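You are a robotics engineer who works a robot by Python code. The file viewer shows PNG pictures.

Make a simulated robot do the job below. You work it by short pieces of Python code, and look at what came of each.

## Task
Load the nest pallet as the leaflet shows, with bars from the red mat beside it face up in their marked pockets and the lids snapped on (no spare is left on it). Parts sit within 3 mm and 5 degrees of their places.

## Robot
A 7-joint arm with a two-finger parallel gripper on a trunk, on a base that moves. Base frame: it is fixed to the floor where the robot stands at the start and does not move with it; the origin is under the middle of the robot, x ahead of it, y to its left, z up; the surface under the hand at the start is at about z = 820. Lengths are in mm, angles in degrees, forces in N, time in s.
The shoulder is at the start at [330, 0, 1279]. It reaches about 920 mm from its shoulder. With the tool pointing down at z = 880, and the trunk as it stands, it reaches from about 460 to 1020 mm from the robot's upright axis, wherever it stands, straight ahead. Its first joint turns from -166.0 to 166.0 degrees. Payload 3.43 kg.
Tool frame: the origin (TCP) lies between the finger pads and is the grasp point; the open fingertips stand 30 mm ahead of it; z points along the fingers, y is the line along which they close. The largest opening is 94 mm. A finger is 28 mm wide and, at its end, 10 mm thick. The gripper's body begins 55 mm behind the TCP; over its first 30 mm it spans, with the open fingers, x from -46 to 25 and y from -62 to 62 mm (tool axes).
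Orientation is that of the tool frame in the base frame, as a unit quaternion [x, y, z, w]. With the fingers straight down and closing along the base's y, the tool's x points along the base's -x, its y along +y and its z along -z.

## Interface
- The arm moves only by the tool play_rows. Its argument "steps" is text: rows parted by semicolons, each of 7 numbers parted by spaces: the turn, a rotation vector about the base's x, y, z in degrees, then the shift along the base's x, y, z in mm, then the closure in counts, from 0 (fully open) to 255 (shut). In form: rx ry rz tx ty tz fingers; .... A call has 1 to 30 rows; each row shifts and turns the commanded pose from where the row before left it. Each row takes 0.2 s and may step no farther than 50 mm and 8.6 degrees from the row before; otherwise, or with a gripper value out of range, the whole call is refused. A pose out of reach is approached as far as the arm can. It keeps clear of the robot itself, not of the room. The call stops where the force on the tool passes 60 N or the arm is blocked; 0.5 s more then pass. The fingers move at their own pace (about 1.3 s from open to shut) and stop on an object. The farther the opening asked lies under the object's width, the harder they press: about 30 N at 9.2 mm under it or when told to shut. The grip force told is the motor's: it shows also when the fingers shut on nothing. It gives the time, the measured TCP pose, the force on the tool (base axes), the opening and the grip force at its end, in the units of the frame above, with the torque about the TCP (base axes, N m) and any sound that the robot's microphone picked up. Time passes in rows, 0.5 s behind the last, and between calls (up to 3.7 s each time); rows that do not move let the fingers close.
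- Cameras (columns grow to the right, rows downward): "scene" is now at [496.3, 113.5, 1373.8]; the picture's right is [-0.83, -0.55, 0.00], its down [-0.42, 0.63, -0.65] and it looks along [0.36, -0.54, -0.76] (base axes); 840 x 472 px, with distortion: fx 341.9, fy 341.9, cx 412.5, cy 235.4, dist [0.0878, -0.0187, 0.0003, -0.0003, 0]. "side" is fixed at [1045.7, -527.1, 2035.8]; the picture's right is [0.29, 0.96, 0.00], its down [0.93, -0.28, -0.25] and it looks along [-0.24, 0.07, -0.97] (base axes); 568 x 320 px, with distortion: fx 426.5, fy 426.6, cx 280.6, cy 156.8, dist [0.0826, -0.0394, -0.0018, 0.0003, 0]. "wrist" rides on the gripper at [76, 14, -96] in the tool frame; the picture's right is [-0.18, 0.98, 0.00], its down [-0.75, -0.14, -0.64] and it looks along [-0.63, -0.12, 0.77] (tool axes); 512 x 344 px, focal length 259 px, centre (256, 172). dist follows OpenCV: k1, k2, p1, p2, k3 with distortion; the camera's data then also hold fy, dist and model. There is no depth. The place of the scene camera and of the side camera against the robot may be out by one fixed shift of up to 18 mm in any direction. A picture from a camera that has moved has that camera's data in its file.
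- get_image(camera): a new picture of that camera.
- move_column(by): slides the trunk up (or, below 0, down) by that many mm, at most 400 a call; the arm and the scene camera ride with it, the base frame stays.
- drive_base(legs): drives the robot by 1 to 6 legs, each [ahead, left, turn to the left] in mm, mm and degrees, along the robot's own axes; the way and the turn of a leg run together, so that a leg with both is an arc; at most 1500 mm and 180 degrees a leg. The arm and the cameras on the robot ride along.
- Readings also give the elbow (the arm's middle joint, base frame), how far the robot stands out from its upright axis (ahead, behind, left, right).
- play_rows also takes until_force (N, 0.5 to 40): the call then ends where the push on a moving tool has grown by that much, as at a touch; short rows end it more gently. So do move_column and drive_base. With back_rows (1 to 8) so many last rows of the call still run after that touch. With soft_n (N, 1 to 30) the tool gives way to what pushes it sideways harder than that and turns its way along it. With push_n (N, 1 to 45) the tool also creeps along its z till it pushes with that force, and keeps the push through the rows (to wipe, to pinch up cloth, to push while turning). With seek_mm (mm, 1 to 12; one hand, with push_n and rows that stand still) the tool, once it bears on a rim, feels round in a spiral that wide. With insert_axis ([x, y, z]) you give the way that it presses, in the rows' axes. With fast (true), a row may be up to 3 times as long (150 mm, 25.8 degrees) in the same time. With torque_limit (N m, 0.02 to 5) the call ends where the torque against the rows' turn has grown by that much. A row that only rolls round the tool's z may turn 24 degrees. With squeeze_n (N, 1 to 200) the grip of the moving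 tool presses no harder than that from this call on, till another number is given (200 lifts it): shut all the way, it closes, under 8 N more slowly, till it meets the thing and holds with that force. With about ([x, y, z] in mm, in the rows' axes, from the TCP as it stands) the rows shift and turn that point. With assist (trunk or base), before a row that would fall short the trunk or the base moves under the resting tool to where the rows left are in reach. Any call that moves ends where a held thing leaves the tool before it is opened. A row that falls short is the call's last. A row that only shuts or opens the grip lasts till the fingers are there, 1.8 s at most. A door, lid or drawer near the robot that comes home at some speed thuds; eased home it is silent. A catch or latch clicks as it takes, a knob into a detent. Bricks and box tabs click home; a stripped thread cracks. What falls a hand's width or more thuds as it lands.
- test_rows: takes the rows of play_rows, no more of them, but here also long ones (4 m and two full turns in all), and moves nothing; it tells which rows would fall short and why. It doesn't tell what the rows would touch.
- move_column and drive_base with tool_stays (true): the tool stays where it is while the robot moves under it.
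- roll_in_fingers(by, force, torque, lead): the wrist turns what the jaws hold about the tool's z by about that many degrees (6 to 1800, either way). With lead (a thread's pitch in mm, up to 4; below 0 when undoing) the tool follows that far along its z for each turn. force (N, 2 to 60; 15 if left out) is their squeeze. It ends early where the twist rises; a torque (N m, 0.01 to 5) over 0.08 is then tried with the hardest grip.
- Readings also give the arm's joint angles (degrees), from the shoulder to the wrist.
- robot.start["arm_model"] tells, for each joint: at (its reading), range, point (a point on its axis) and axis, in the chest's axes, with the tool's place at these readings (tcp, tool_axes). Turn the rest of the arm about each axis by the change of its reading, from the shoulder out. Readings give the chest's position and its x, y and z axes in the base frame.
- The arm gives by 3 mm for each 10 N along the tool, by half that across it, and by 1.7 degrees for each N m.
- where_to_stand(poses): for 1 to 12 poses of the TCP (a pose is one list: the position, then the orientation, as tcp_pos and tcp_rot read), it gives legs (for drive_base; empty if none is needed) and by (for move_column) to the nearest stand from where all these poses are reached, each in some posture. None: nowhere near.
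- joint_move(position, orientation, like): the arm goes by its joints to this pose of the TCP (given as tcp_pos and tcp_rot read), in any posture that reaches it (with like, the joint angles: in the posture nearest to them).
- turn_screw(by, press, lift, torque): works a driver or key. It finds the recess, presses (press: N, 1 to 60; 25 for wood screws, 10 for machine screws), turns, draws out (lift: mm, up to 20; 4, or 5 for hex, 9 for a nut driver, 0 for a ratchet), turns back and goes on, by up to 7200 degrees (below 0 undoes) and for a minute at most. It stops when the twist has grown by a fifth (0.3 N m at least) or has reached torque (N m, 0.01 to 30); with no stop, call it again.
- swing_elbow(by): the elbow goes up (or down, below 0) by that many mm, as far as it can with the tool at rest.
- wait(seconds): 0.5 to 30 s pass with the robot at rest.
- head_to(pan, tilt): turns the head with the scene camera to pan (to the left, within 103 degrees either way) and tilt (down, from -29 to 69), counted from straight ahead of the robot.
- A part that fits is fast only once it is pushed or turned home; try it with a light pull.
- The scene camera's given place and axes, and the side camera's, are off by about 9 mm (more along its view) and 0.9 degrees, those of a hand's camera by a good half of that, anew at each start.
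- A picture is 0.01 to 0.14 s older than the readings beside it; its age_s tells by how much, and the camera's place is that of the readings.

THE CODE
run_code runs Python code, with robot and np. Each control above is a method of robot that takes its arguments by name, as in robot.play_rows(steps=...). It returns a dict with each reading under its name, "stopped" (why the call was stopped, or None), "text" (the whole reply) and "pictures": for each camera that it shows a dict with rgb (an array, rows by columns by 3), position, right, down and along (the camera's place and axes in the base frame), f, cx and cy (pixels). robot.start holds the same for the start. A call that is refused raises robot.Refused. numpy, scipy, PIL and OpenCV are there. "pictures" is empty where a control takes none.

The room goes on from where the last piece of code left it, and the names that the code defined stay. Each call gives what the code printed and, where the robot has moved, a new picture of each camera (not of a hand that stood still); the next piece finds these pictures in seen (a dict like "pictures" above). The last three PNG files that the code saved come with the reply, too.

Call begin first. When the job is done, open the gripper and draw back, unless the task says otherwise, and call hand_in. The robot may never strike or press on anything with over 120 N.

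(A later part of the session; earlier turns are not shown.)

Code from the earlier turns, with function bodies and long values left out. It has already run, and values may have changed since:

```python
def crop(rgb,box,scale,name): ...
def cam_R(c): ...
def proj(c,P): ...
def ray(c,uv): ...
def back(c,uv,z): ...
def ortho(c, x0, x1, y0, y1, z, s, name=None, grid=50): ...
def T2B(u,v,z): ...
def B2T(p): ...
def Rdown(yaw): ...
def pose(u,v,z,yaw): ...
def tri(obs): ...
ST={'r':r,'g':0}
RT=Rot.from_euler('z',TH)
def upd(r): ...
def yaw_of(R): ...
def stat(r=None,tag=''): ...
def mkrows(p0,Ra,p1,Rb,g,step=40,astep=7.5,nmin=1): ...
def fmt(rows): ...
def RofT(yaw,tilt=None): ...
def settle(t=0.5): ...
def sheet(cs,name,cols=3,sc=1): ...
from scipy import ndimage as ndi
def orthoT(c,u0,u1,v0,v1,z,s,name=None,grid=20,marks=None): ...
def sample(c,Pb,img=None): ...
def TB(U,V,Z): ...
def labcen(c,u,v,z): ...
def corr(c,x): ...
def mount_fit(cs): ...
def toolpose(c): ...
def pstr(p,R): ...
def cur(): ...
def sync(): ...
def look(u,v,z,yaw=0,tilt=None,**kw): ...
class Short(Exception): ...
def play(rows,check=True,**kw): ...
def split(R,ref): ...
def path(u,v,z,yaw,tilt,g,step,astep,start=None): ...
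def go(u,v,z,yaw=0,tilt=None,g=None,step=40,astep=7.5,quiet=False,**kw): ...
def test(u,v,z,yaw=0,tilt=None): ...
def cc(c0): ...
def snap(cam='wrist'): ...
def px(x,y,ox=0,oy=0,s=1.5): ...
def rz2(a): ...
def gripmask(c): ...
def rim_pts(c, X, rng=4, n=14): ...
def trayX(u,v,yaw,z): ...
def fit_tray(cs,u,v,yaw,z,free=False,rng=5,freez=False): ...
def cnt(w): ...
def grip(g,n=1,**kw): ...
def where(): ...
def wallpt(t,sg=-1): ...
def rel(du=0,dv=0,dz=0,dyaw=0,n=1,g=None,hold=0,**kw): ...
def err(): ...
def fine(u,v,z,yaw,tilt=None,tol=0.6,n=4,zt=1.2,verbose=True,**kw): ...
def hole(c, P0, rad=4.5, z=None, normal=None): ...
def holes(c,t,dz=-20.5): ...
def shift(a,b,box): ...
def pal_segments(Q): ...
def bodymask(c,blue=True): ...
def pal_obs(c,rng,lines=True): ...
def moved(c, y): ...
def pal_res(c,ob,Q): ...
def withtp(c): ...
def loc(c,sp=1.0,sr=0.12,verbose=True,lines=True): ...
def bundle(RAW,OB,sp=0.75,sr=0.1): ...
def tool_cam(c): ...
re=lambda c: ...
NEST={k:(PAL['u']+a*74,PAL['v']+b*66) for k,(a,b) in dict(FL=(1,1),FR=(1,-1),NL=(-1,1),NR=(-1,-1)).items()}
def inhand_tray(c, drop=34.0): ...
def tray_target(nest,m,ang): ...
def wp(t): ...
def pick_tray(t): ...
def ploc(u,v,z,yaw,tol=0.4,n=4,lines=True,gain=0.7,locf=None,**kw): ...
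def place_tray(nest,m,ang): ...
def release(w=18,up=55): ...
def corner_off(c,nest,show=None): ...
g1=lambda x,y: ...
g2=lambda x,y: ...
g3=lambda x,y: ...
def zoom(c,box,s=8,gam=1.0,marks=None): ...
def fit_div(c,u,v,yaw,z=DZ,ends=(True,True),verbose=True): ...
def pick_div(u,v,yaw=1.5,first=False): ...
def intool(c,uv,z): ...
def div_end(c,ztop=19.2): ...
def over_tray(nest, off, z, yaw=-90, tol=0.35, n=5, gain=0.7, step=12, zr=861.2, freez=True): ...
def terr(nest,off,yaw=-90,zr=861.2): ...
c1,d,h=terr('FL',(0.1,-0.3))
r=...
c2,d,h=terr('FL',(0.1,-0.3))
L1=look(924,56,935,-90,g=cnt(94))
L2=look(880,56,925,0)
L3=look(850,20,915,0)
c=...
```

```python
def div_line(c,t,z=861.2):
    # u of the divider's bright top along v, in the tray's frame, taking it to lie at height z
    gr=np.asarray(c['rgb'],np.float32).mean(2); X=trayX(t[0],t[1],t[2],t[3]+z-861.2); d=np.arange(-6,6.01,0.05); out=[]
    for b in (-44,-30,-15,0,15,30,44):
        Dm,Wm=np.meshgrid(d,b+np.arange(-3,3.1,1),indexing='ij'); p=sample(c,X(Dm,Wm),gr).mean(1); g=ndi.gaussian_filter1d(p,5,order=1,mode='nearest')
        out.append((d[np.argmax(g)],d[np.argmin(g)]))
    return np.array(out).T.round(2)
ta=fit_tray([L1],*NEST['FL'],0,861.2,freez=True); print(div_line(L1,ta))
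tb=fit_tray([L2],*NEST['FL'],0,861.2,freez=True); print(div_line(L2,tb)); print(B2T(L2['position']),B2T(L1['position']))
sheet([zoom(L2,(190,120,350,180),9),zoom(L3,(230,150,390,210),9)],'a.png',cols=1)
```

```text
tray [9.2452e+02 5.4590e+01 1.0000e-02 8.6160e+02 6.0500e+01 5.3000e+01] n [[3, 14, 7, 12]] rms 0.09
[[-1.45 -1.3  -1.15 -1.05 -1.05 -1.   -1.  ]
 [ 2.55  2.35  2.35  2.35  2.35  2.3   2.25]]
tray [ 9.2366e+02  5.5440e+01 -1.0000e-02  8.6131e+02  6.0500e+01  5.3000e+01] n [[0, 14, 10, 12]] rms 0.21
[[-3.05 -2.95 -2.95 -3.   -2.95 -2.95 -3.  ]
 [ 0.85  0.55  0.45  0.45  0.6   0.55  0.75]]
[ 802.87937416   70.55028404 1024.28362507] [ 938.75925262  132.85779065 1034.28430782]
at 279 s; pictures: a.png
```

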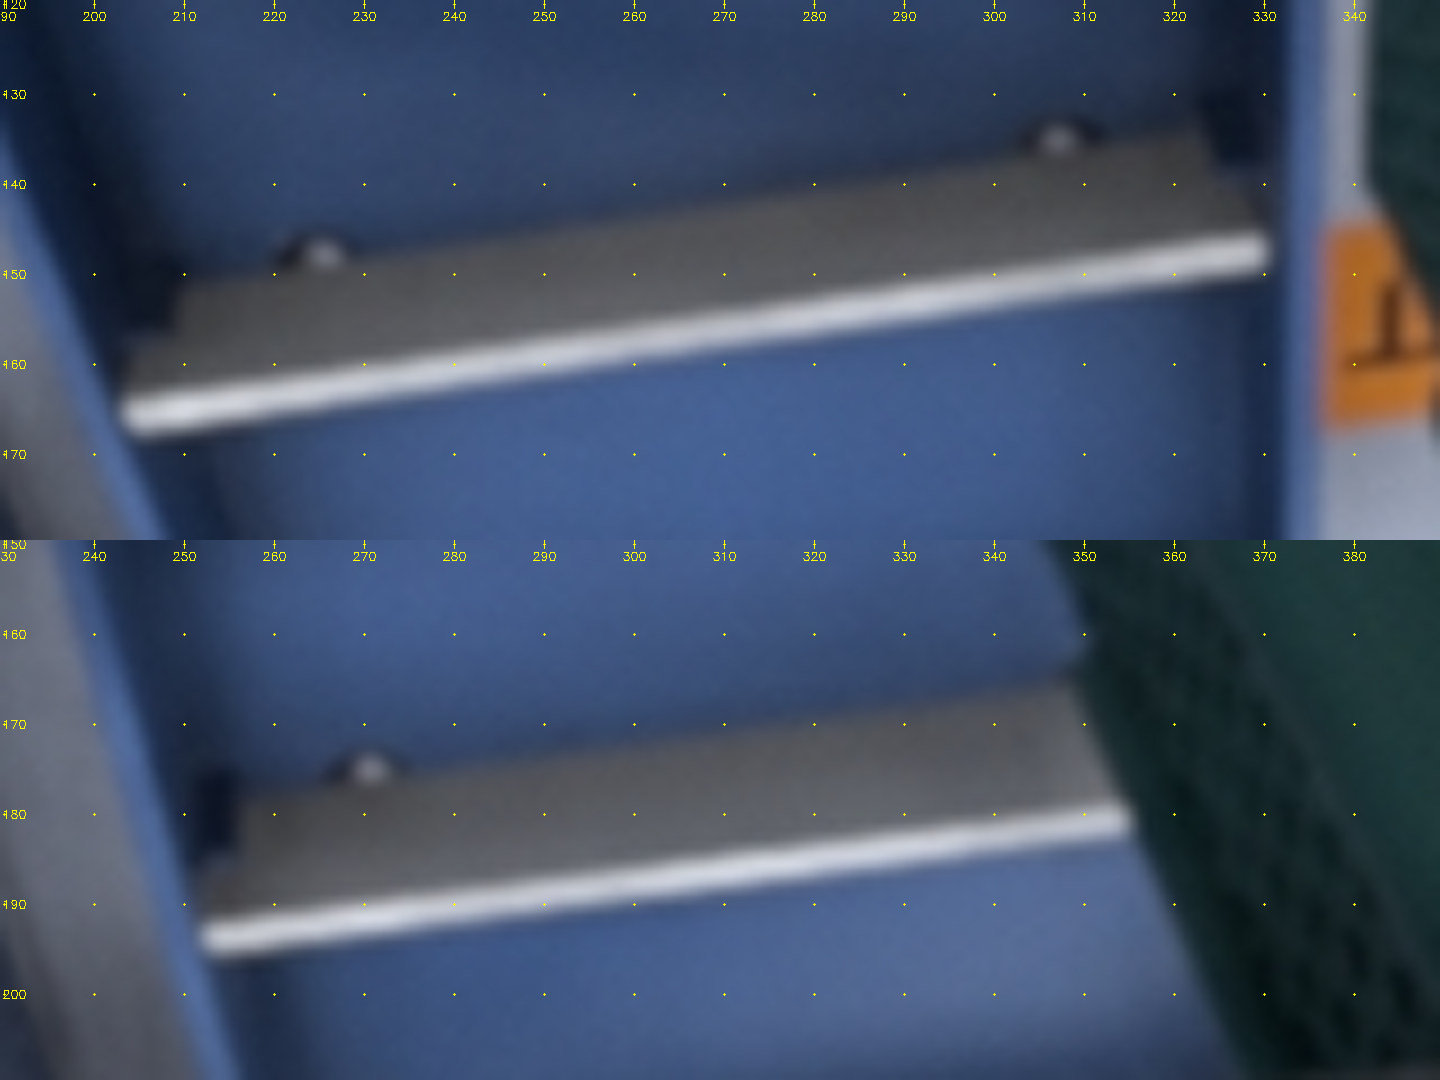

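```python
def fetch_div(k):
    u,v=1193.3+1.22*k,-378.0-50*k
    p=B2T(cur()[0]); go(p[0],p[1],max(p[2],950),split(cur()[1],-45)[0],quiet=True)
    go(1100,-300,960,-20,g=cnt(24),quiet=True)
    K=pick_div(u,v,1.4); xe=div_end(K[2]); return K,xe
def put_div(nest,xe):
    off=(xe-50.4,-0.1)
    go(1050,-250,950,-60,quiet=True); go(*NEST[nest],935,-90,quiet=True); print(ST['r']['joint angles'],ST['r']['elbow'])
    c,d=over_tray(nest,off,902,tol=0.55)
    r=rel(dz=-6,n=4,until_force=3); stat(); c1,d,h=terr(nest,off)
    if not r['stopped']:
        r=rel(d[0]*.6,d[1]*.6,-21,n=12,until_force=4); stat()
    c2,d,h=terr(nest,off)
    sheet([zoom(q,(180,0,330,110),5) for q in (c1,c2)],'b.png',cols=2); return h
K,xe=fetch_div(1)
assert 49<xe<52
h=put_div('FR',xe)
```

```text
div [1194.44 -428.69    1.66] ends [ 0.4 -0.6] n 22
rel [  0.09  -2.37 -23.83] 0.31
 t 287.4 T [1194.5 -429.7  865.6] yaw 1.9 zax [-0.003  0.003 -1.   ] F [ 0.   0.8 -0.5] M [ 0.02 -0.   -0.01] w 24.0 gf 0.1 stop None {}
 t 288.6 T [1194.9 -428.5  864.8] yaw 1.9 zax [-0.003  0.005 -1.   ] F [0.  0.8 0.2] M [ 0.    0.   -0.03] w 1.8 gf 30.6 stop None {}
 t 289.9 T [1193.6 -430.1  875.4] yaw 1.9 zax [-0.003  0.003 -1.   ] F [0.1 0.2 0.8] M [ 0.01 -0.05 -0.02] w 1.8 gf 29.7 stop None {}
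 t 291.3 T [1195.4 -428.5  925.2] yaw 1.9 zax [-0.003  0.003 -1.   ] F [ 0.4 -0.4 -0.7] M [-0.02  0.02  0.01] w 1.8 gf 29.9 stop None {}
bottom end x 49.29999999999981 edge y [-2.15 -2.05 -2.05]
[5.5, 81.8, -104.8, 99.2, -100.6, 76.5, 6.0] [752.1, -743.3, 1221.4]
tray [ 9.2464e+02 -7.6210e+01  1.3000e-01  8.6106e+02  6.0500e+01  5.3000e+01] n [[14, 14, 10, 5]] rms 0.15
  err [-0.08 -0.59  0.13] dyaw 0.02 tilt [ 0.38  0.16 -0.  ]
tray [ 9.2496e+02 -7.5820e+01  2.1000e-01  8.6176e+02  6.0500e+01  5.3000e+01] n [[14, 14, 9, 5]] rms 0.16
  err [0.35 0.08 0.01] dyaw 0.03 tilt [-0.15  0.25  0.  ]
 t 299.1 T [924.5 -75.3 895.2] yaw -90.0 zax [-0.004 -0.002 -1.   ] F [ 0.3  0.3 -1.2] M [-0.04  0.01  0.01] w 1.8 gf 30.2 stop None {}
tray [ 9.2567e+02 -7.6480e+01  1.5000e-01  8.6116e+02  6.0500e+01  5.3000e+01] n [[14, 14, 10, 4]] rms 0.11
  err [ 0.54 -0.02] z 895.50
 t 302.1 T [924.7 -74.  879. ] yaw -90.0 zax [-0.004 -0.002 -1.   ] F [ 0.8 -0.4  1.3] M [ 0.07 -0.01 -0.04] w 1.8 gf 30.1 stop stopped in row 12: the force on the tool changed by as much as was asked; the commanded pose now lies on the row's line, as far along as the tool got {}
tray [ 9.2489e+02 -7.6290e+01  1.0000e-02  8.6016e+02  6.0500e+01  5.3000e+01] n [[14, 14, 12, 0]] rms 0.11
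  err [-0.55 -0.61] z 878.57
at 302 s; pictures: scene, wrist, side, a.png, b.png
```

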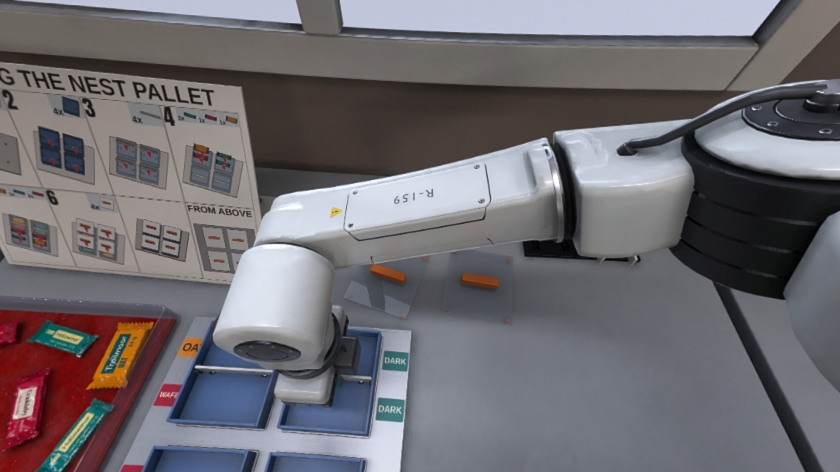

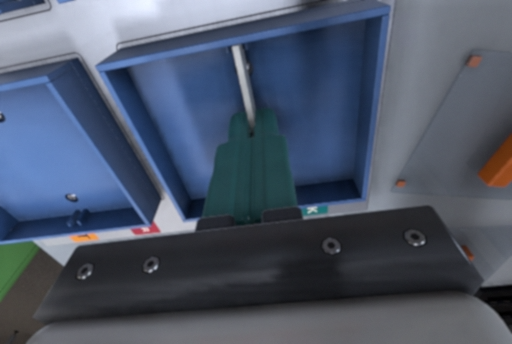

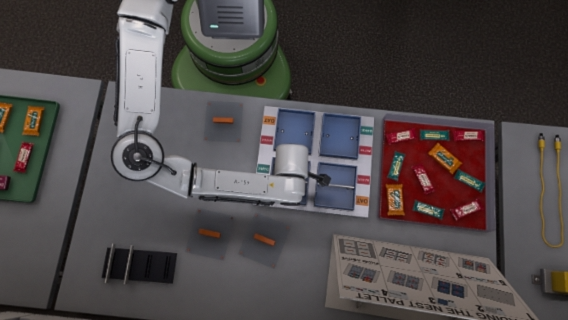

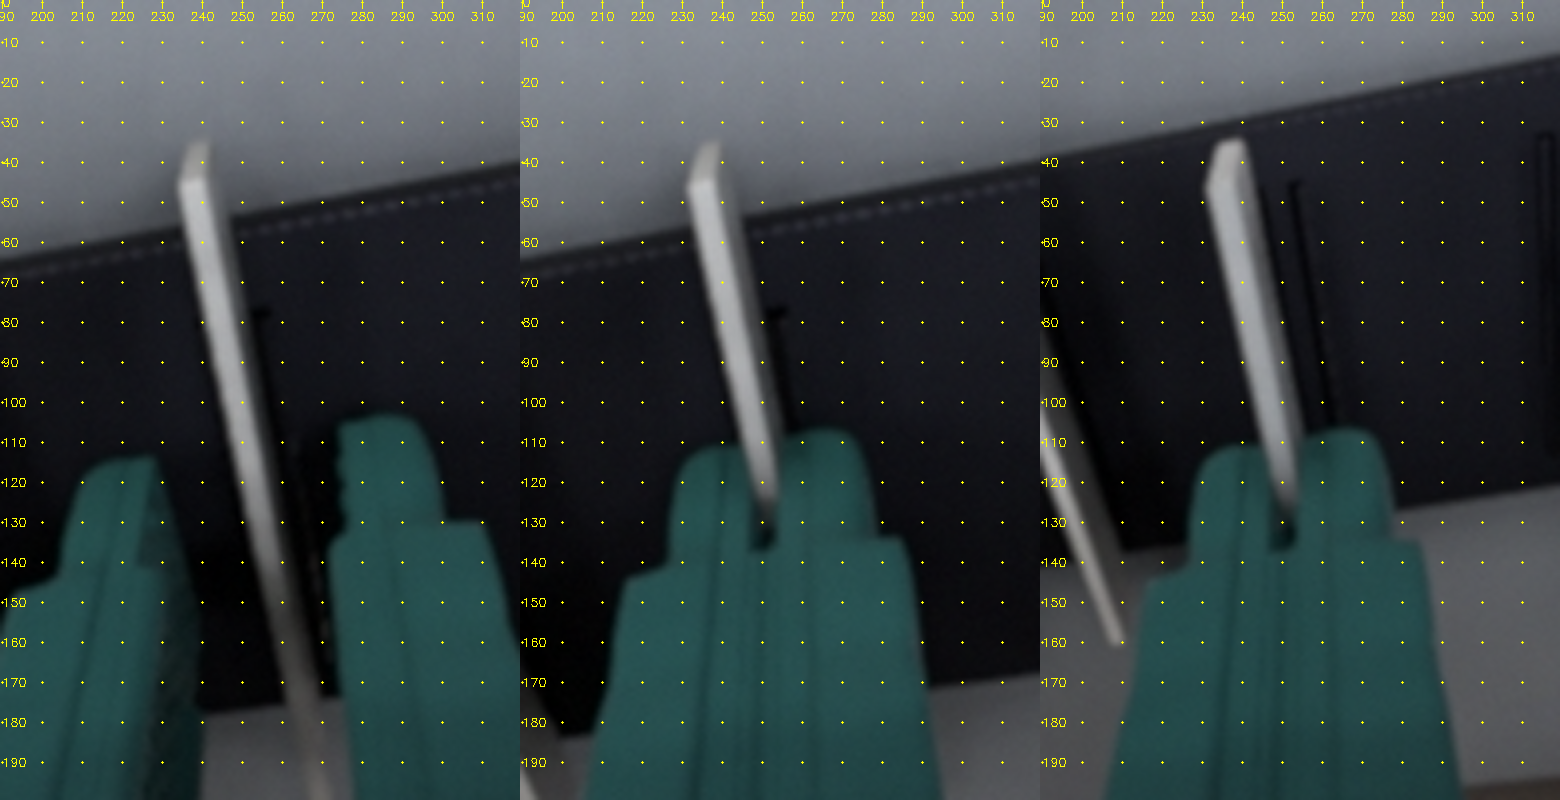

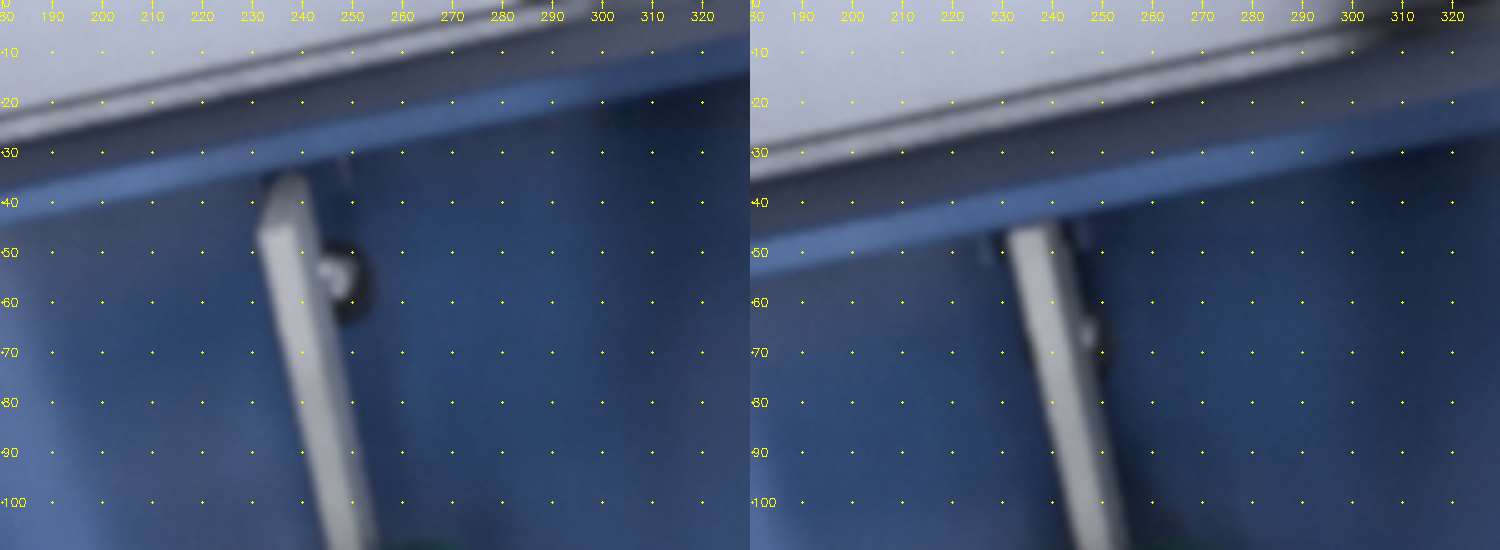

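```python
release(w=14)
K,xe=fetch_div(2)
assert 48.5<xe<52
h=put_div('NL',xe)
```

```text
t 304.7 T [923.4 -74.1 933.5] yaw -90.0 zax [-0.004 -0.002 -1.   ] F [ 0.2 -0.6  0.3] M [0.01 0.   0.02] w 14.1 gf 0.1 stop None {}
div [1196.02 -479.22    1.32] ends [0.1 0.4] n 17
rel [  2.36  -1.91 -24.48] 0.21
 t 313.1 T [1196.1 -479.4  865.9] yaw 1.7 zax [-0.004  0.001 -1.   ] F [-0.4 -0.2 -0.9] M [ 0.01 -0.01 -0.03] w 24.0 gf 0.0 stop None {}
 t 314.6 T [1196.7 -479.2  866. ] yaw 1.7 zax [-0.007  0.005 -1.   ] F [ 0.1 -0.2 -0.7] M [ 0.03 -0.01 -0.02] w 2.0 gf 29.8 stop None {}
 t 315.8 T [1196.6 -479.6  876.3] yaw 1.7 zax [-0.007  0.003 -1.   ] F [-0.1 -0.2 -0.9] M [ 0.01 -0.03 -0.03] w 2.0 gf 29.8 stop None {}
 t 317.3 T [1195.6 -481.4  925.8] yaw 1.7 zax [-0.007  0.003 -1.   ] F [ 0.5 -0.2 -0.2] M [-0.01  0.01  0.  ] w 2.0 gf 30.2 stop None {}
bottom end x 50.19999999999976 edge y [-2.05 -1.9  -1.9 ]
[-21.5, 78.6, -100.5, 92.0, -102.1, 80.1, 25.7] [773.7, -572.8, 1201.4]
tray [7.7593e+02 5.6710e+01 2.0000e-02 8.6236e+02 6.0500e+01 5.3000e+01] n [[14, 14, 8, 6]] rms 0.12
  err [ 0.13  1.58 -0.11] dyaw 0.02 tilt [ 0.21 -0.15  0.  ]
tray [7.7775e+02 5.5400e+01 5.0000e-02 8.6109e+02 6.0500e+01 5.3000e+01] n [[14, 14, 9, 6]] rms 0.16
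  err [0.13 0.47 0.26] dyaw 0.02 tilt [ 0.24 -0.18  0.  ]
 t 325.8 T [776.1  57.  896.3] yaw -89.8 zax [ 0.002  0.003 -1.   ] F [ 0.1 -0.4 -0.4] M [-0.03 -0.02 -0.01] w 2.0 gf 30.0 stop None {}
tray [7.7686e+02 5.6280e+01 5.0000e-02 8.6161e+02 6.0500e+01 5.3000e+01] n [[14, 14, 10, 6]] rms 0.13
  err [ 0.33 -0.14] z 895.90
 t 328.7 T [776.6  58.1 878.3] yaw -89.8 zax [ 0.003  0.008 -1.   ] F [ 0.7 -0.4  1.1] M [ 0.01  0.04 -0.02] w 2.0 gf 29.9 stop stopped in row 12: the force on the tool changed by as much as was asked; the commanded pose now lies on the row's line, as far along as the tool got {}
tray [775.91  55.39   0.   862.5   60.5   53.  ] n [[14, 14, 11, 0]] rms 0.11
  err [-0.67 -0.24] z 879.43
at 329 s; pictures: scene, wrist, side, a.png, b.png
```

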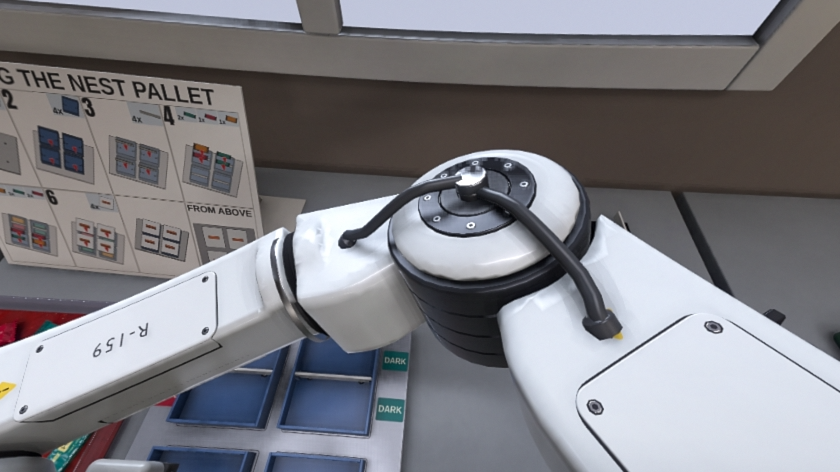

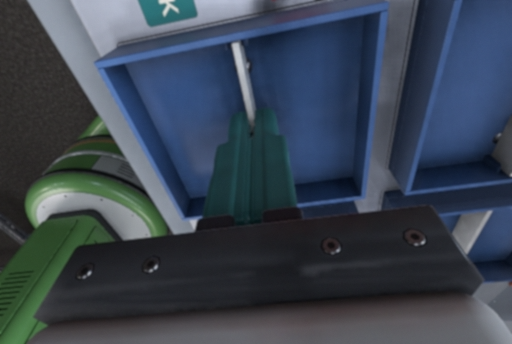

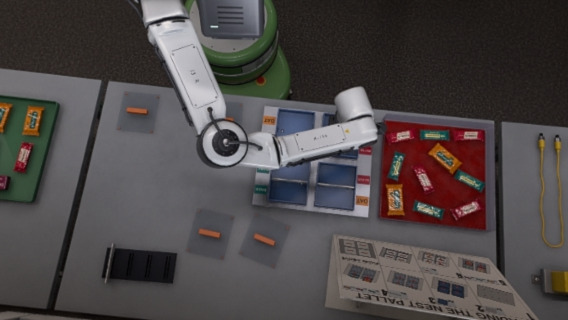

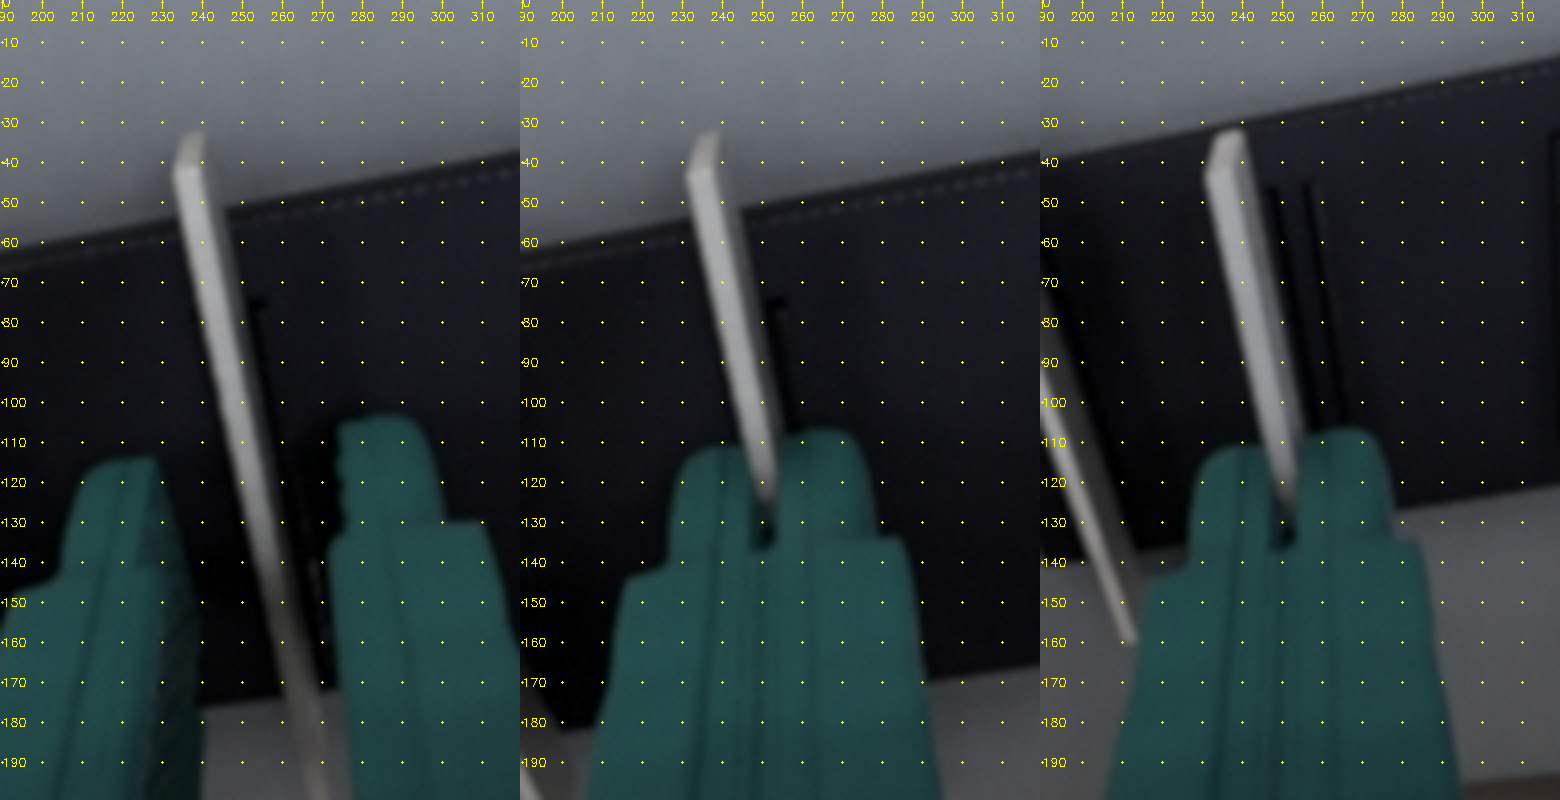

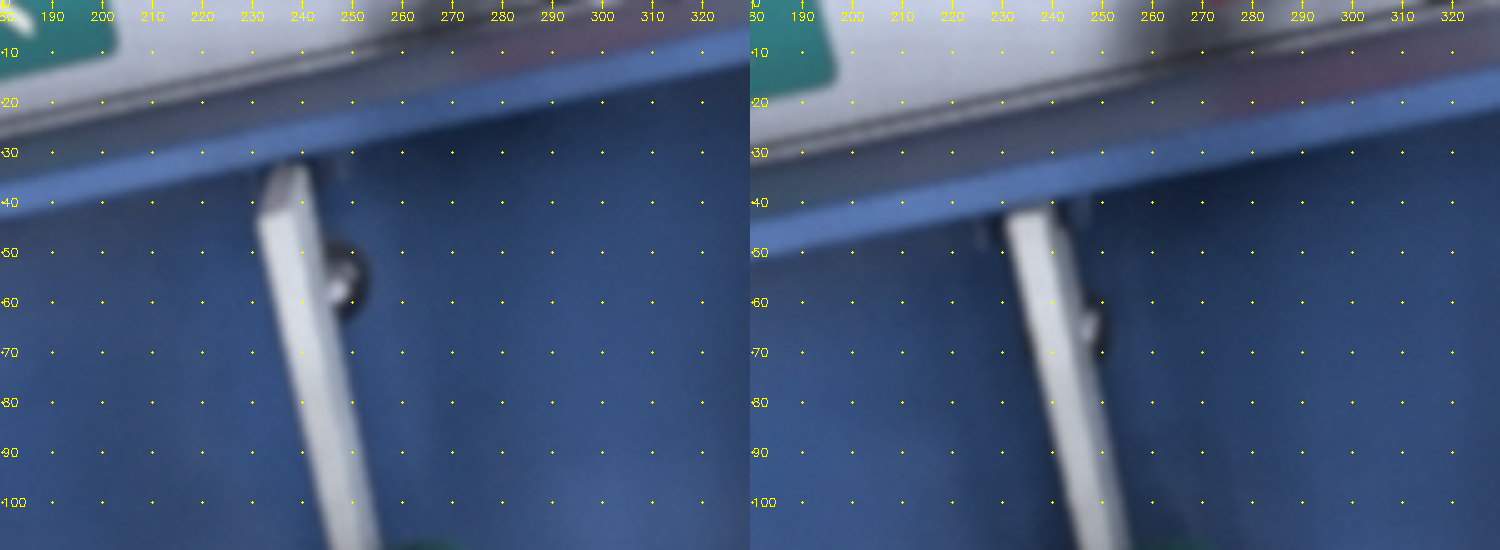

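```python
release(w=14)
K,xe=fetch_div(3)
assert 48.5<xe<52
h=put_div('NR',xe)
```

```text
t 331.2 T [776.7  57.8 935.2] yaw -90.0 zax [-0.001  0.006 -1.   ] F [ 0.5  0.3 -0.4] M [-0.02  0.04  0.03] w 13.8 gf 0.1 stop None {}
div [1198.04 -529.38    1.37] ends [1.4 0.7] n 22
rel [  1.61  -2.24 -23.47] 0.38
 t 340.3 T [1197.5 -529.3  865.1] yaw 1.6 zax [-0.003  0.003 -1.   ] F [-0.5 -0.5 -1.1] M [-0.   -0.07  0.  ] w 23.8 gf 0.1 stop None {}
 t 341.5 T [1197.4 -529.4  864.6] yaw 1.6 zax [ 0.005  0.005 -1.   ] F [ 0.2 -0.   0.3] M [-0.03  0.04  0.01] w 2.1 gf 29.6 stop None {}
 t 342.7 T [1195.9 -529.6  875.4] yaw 1.6 zax [ 0.007  0.006 -1.   ] F [-0.6 -0.1 -0.1] M [ 0.   -0.01  0.01] w 2.1 gf 30.3 stop None {}
 t 344.3 T [1195.4 -528.   926. ] yaw 1.7 zax [-0.001  0.004 -1.   ] F [ 0.2 -1.2 -0.5] M [-0.01 -0.    0.03] w 2.1 gf 30.3 stop None {}
bottom end x 49.74999999999979 edge y [-2.2  -2.25 -2.2 ]
[-4.0, 77.8, -104.9, 115.9, -107.9, 82.2, 33.0] [768.2, -682.5, 1195.1]
tray [ 7.7696e+02 -7.6970e+01 -4.0000e-02  8.6120e+02  6.0500e+01  5.3000e+01] n [[14, 14, 11, 6]] rms 0.26
  err [ 1.13 -2.62  0.35] dyaw 0.11 tilt [-0.01 -0.23  0.  ]
tray [ 7.7666e+02 -7.7080e+01 -3.0000e-02  8.6042e+02  6.0500e+01  5.3000e+01] n [[14, 14, 10, 5]] rms 0.19
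  err [ 0.41 -0.65  0.04] dyaw 0.10 tilt [ 0.05 -0.18  0.  ]
tray [ 7.7640e+02 -7.6430e+01 -1.0000e-01  8.6159e+02  6.0500e+01  5.3000e+01] n [[14, 14, 9, 5]] rms 0.20
  err [-0.14  0.32  0.82] dyaw 0.11 tilt [ 0.14 -0.16  0.  ]
 t 353.8 T [776.6 -75.4 893.9] yaw -90.1 zax [ 0.004  0.002 -1.   ] F [ 0.3 -0.1  0. ] M [ 0.02  0.01 -0.01] w 2.1 gf 29.7 stop None {}
tray [ 7.7749e+02 -7.7100e+01 -6.0000e-02  8.6073e+02  6.0500e+01  5.3000e+01] n [[14, 14, 10, 6]] rms 0.21
  err [-0.2   0.51] z 894.57
 t 356.7 T [776.3 -74.9 878.1] yaw -90.3 zax [ 0.004 -0.001 -1.   ] F [-0.5 -0.5  1.7] M [-0.11 -0.02  0.01] w 2.1 gf 29.5 stop stopped in row 12: the force on the tool changed by as much as was asked; the commanded pose now lies on the row's line, as far along as the tool got {}
tray [ 7.7680e+02 -7.7270e+01 -2.8000e-01  8.6094e+02  6.0500e+01  5.3000e+01] n [[14, 14, 11, 0]] rms 0.10
  err [0.06 0.63] z 878.12
at 357 s; pictures: scene, wrist, side, a.png, b.png
```

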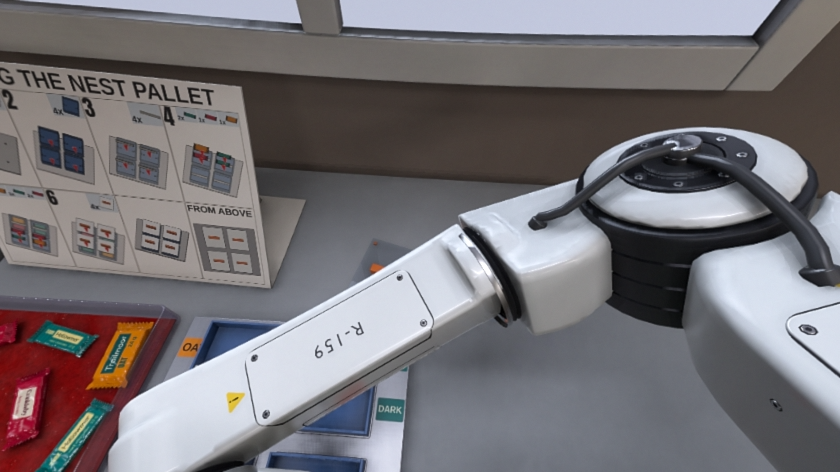

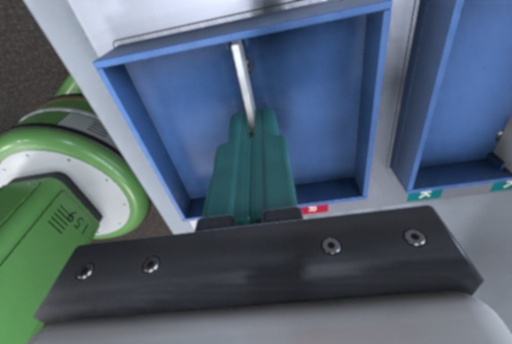

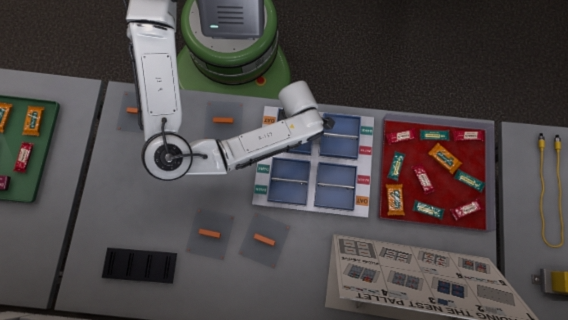

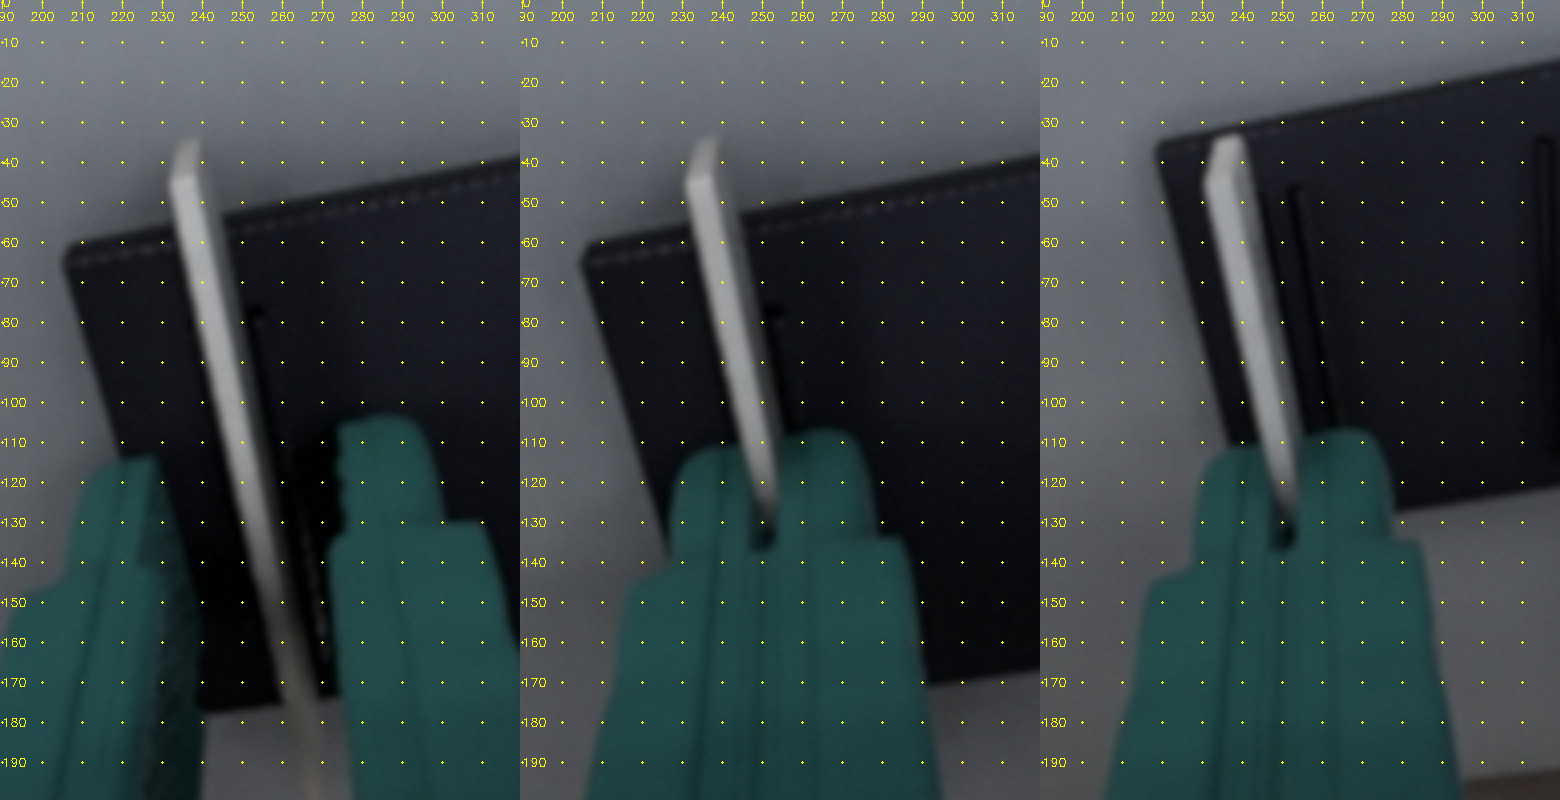

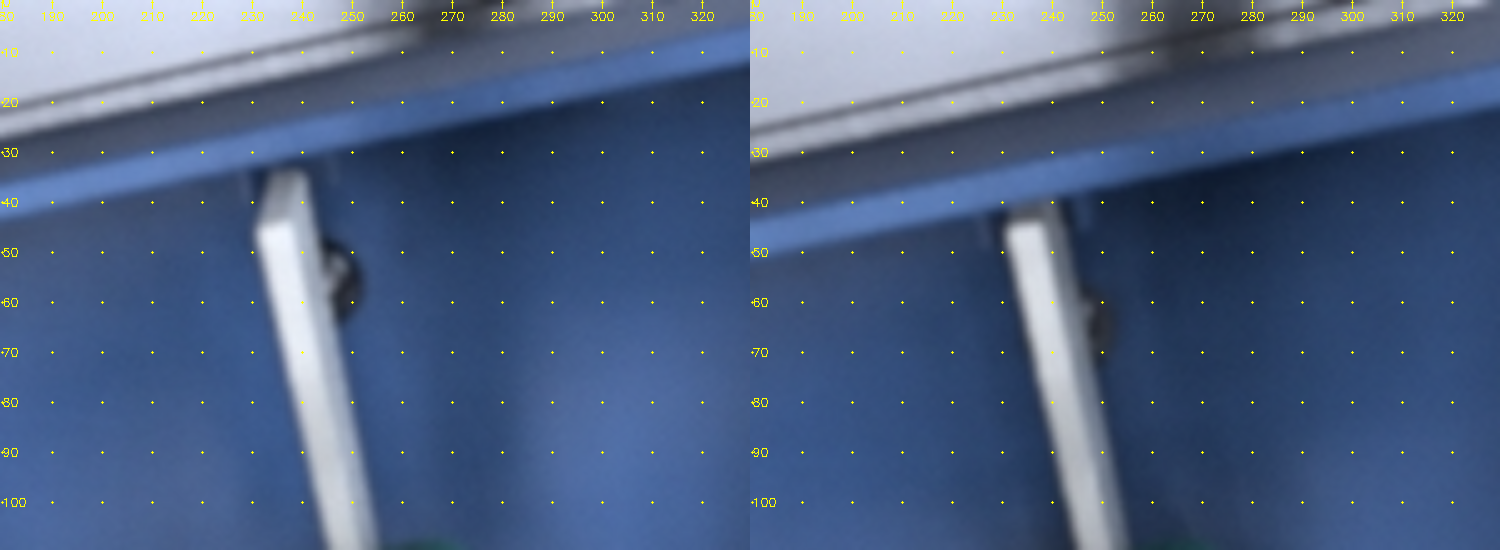

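```python
release(w=14)
go(850,-120,1020,-45,g=0)
r=upd(robot.drive_base(legs=[[-50,380,0]])); settle(1); sync(); stat(); print(r['robot x, y, heading'],B2T(np.r_[r['robot x, y, heading'][:2],0]))
upd(robot.head_to(pan=5,tilt=62))
M1=look(800,330,1060,0,[0,15,0]); print(ST['r']['joint angles'],ST['r']['elbow'])
crop(M1['rgb'],(0,0,512,344),2.5,'a.png')
```

```text
t 359.3 T [778.1 -74.8 932.4] yaw -90.1 zax [ 0.004 -0.001 -1.   ] F [-0.3  0.1 -0.5] M [ 0.   -0.01  0.02] w 13.8 gf 0.1 stop None {}
 t 361.2 T [ 848.4 -119.8 1020.8] yaw -44.6 zax [-0.002  0.    -1.   ] F [-0.8 -1.2  0.3] M [-0.05 -0.02 -0.02] w 93.8 gf 0.1 stop None {}
 t 365.2 T [ 796.9  261.6 1021. ] yaw -44.6 zax [ 0.  0. -1.] F [0.7 0.7 0.6] M [ 0.01  0.   -0.02] w 93.8 gf 0.0 stop None {}
[214.4, -102.9, -22.7] [237.5624737  -10.94719547   0.        ]
T [ 797.09  330.21 1061.77] yaw 0.17 zax [-0.2571  0.0045 -0.9664] | read [ 796.9  329.8 1062.4]
[2.6, 87.4, -93.9, 103.1, -78.7, 83.9, -80.6] [866.6, -358.1, 1265.7]
at 369 s; pictures: scene, wrist, side, a.png
```

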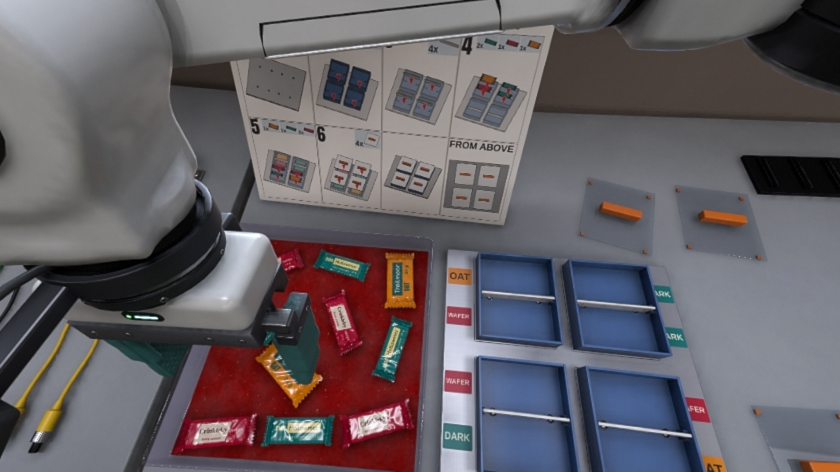

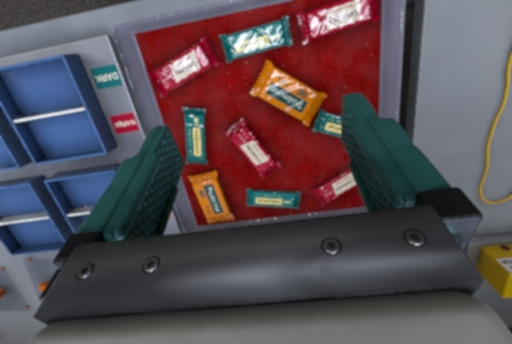

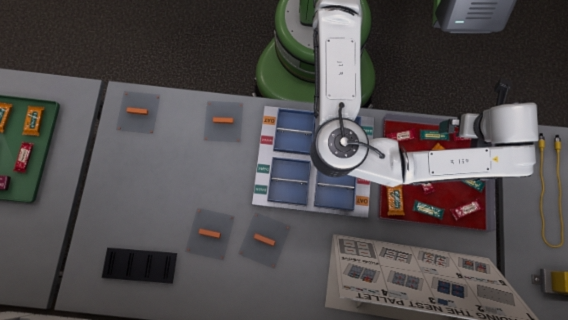

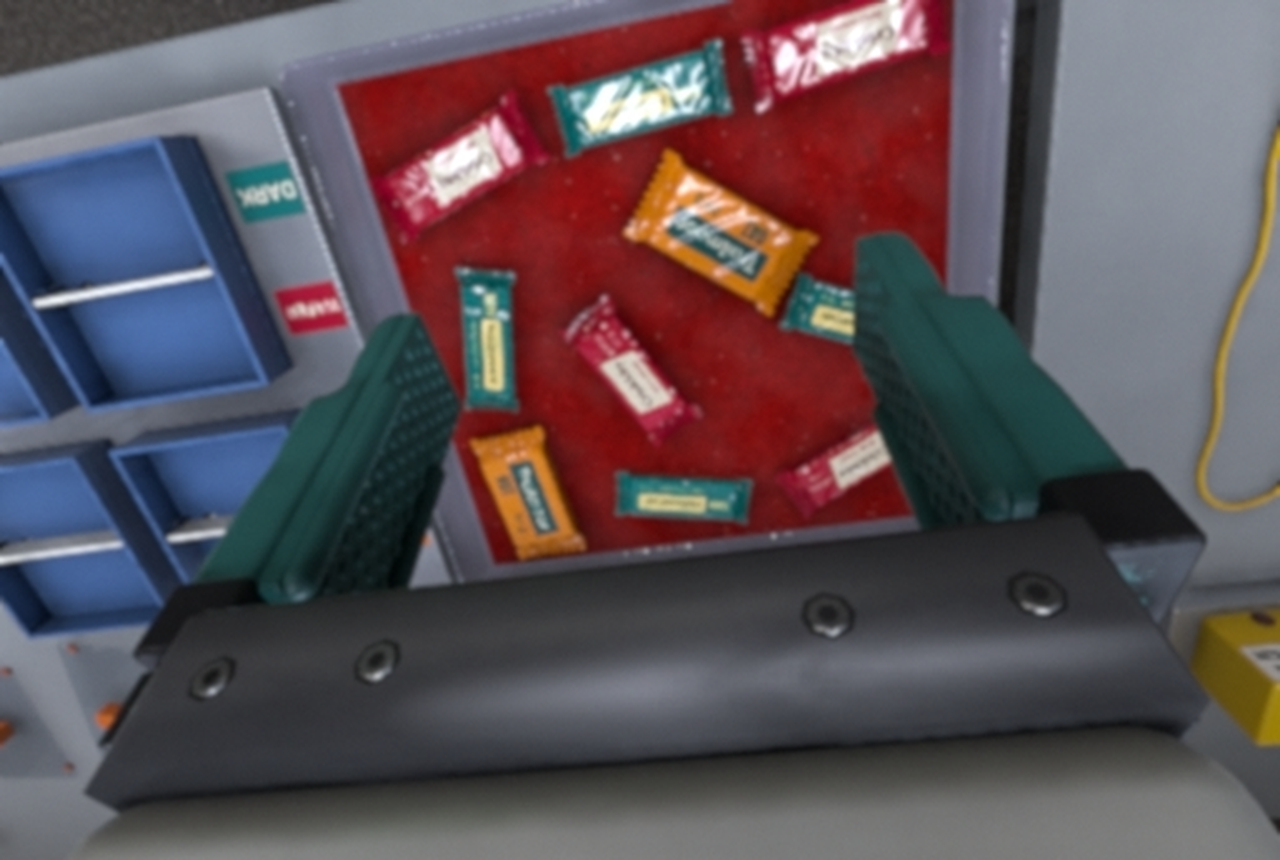

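```python
M2=look(780,250,950,0,[0,12,0]); M3=look(780,410,950,0,[0,12,0]); M4=look(890,400,950,0,[0,12,0]); M5=look(890,250,950,0,[0,12,0]); print(ST['r']['joint angles'],ST['r']['elbow'])
rot=lambda c: np.asarray(c['rgb'])[:230][::-1,::-1]
sheet([rot(c) for c in (M4,M5)],'a.png',cols=1,sc=2.6)
sheet([rot(c) for c in (M3,M2)],'b.png',cols=1,sc=2.6)
go(800,0,1020,-30)
```

```text
T [778.59 249.57 949.76] yaw 0.12 zax [-2.115e-01  2.000e-04 -9.774e-01] | read [779.  250.8 949.6]
T [778.27 410.3  950.33] yaw 0.22 zax [-0.2098  0.0018 -0.9777] | read [778.5 409.2 949.7]
T [889.86 402.01 950.98] yaw 0.24 zax [-0.209   0.0016 -0.9779] | read [888.1 401.1 950.6]
T [888.37 248.23 948.28] yaw 0.21 zax [-0.2092  0.001  -0.9779] | read [889.5 248.7 949.3]
[16.1, 80.7, -103.9, 97.6, -89.0, 79.1, -98.6] [822.7, -429.5, 1214.9]
 t 378.1 T [ 8.0090e+02 -4.0000e-01  1.0213e+03] yaw -29.7 zax [ 0.  0. -1.] F [ 0.1 -0.3  0. ] M [0.01 0.01 0.  ] w 93.8 gf 0.0 stop None {}
at 378 s; pictures: scene, wrist, side, a.png, b.png
```

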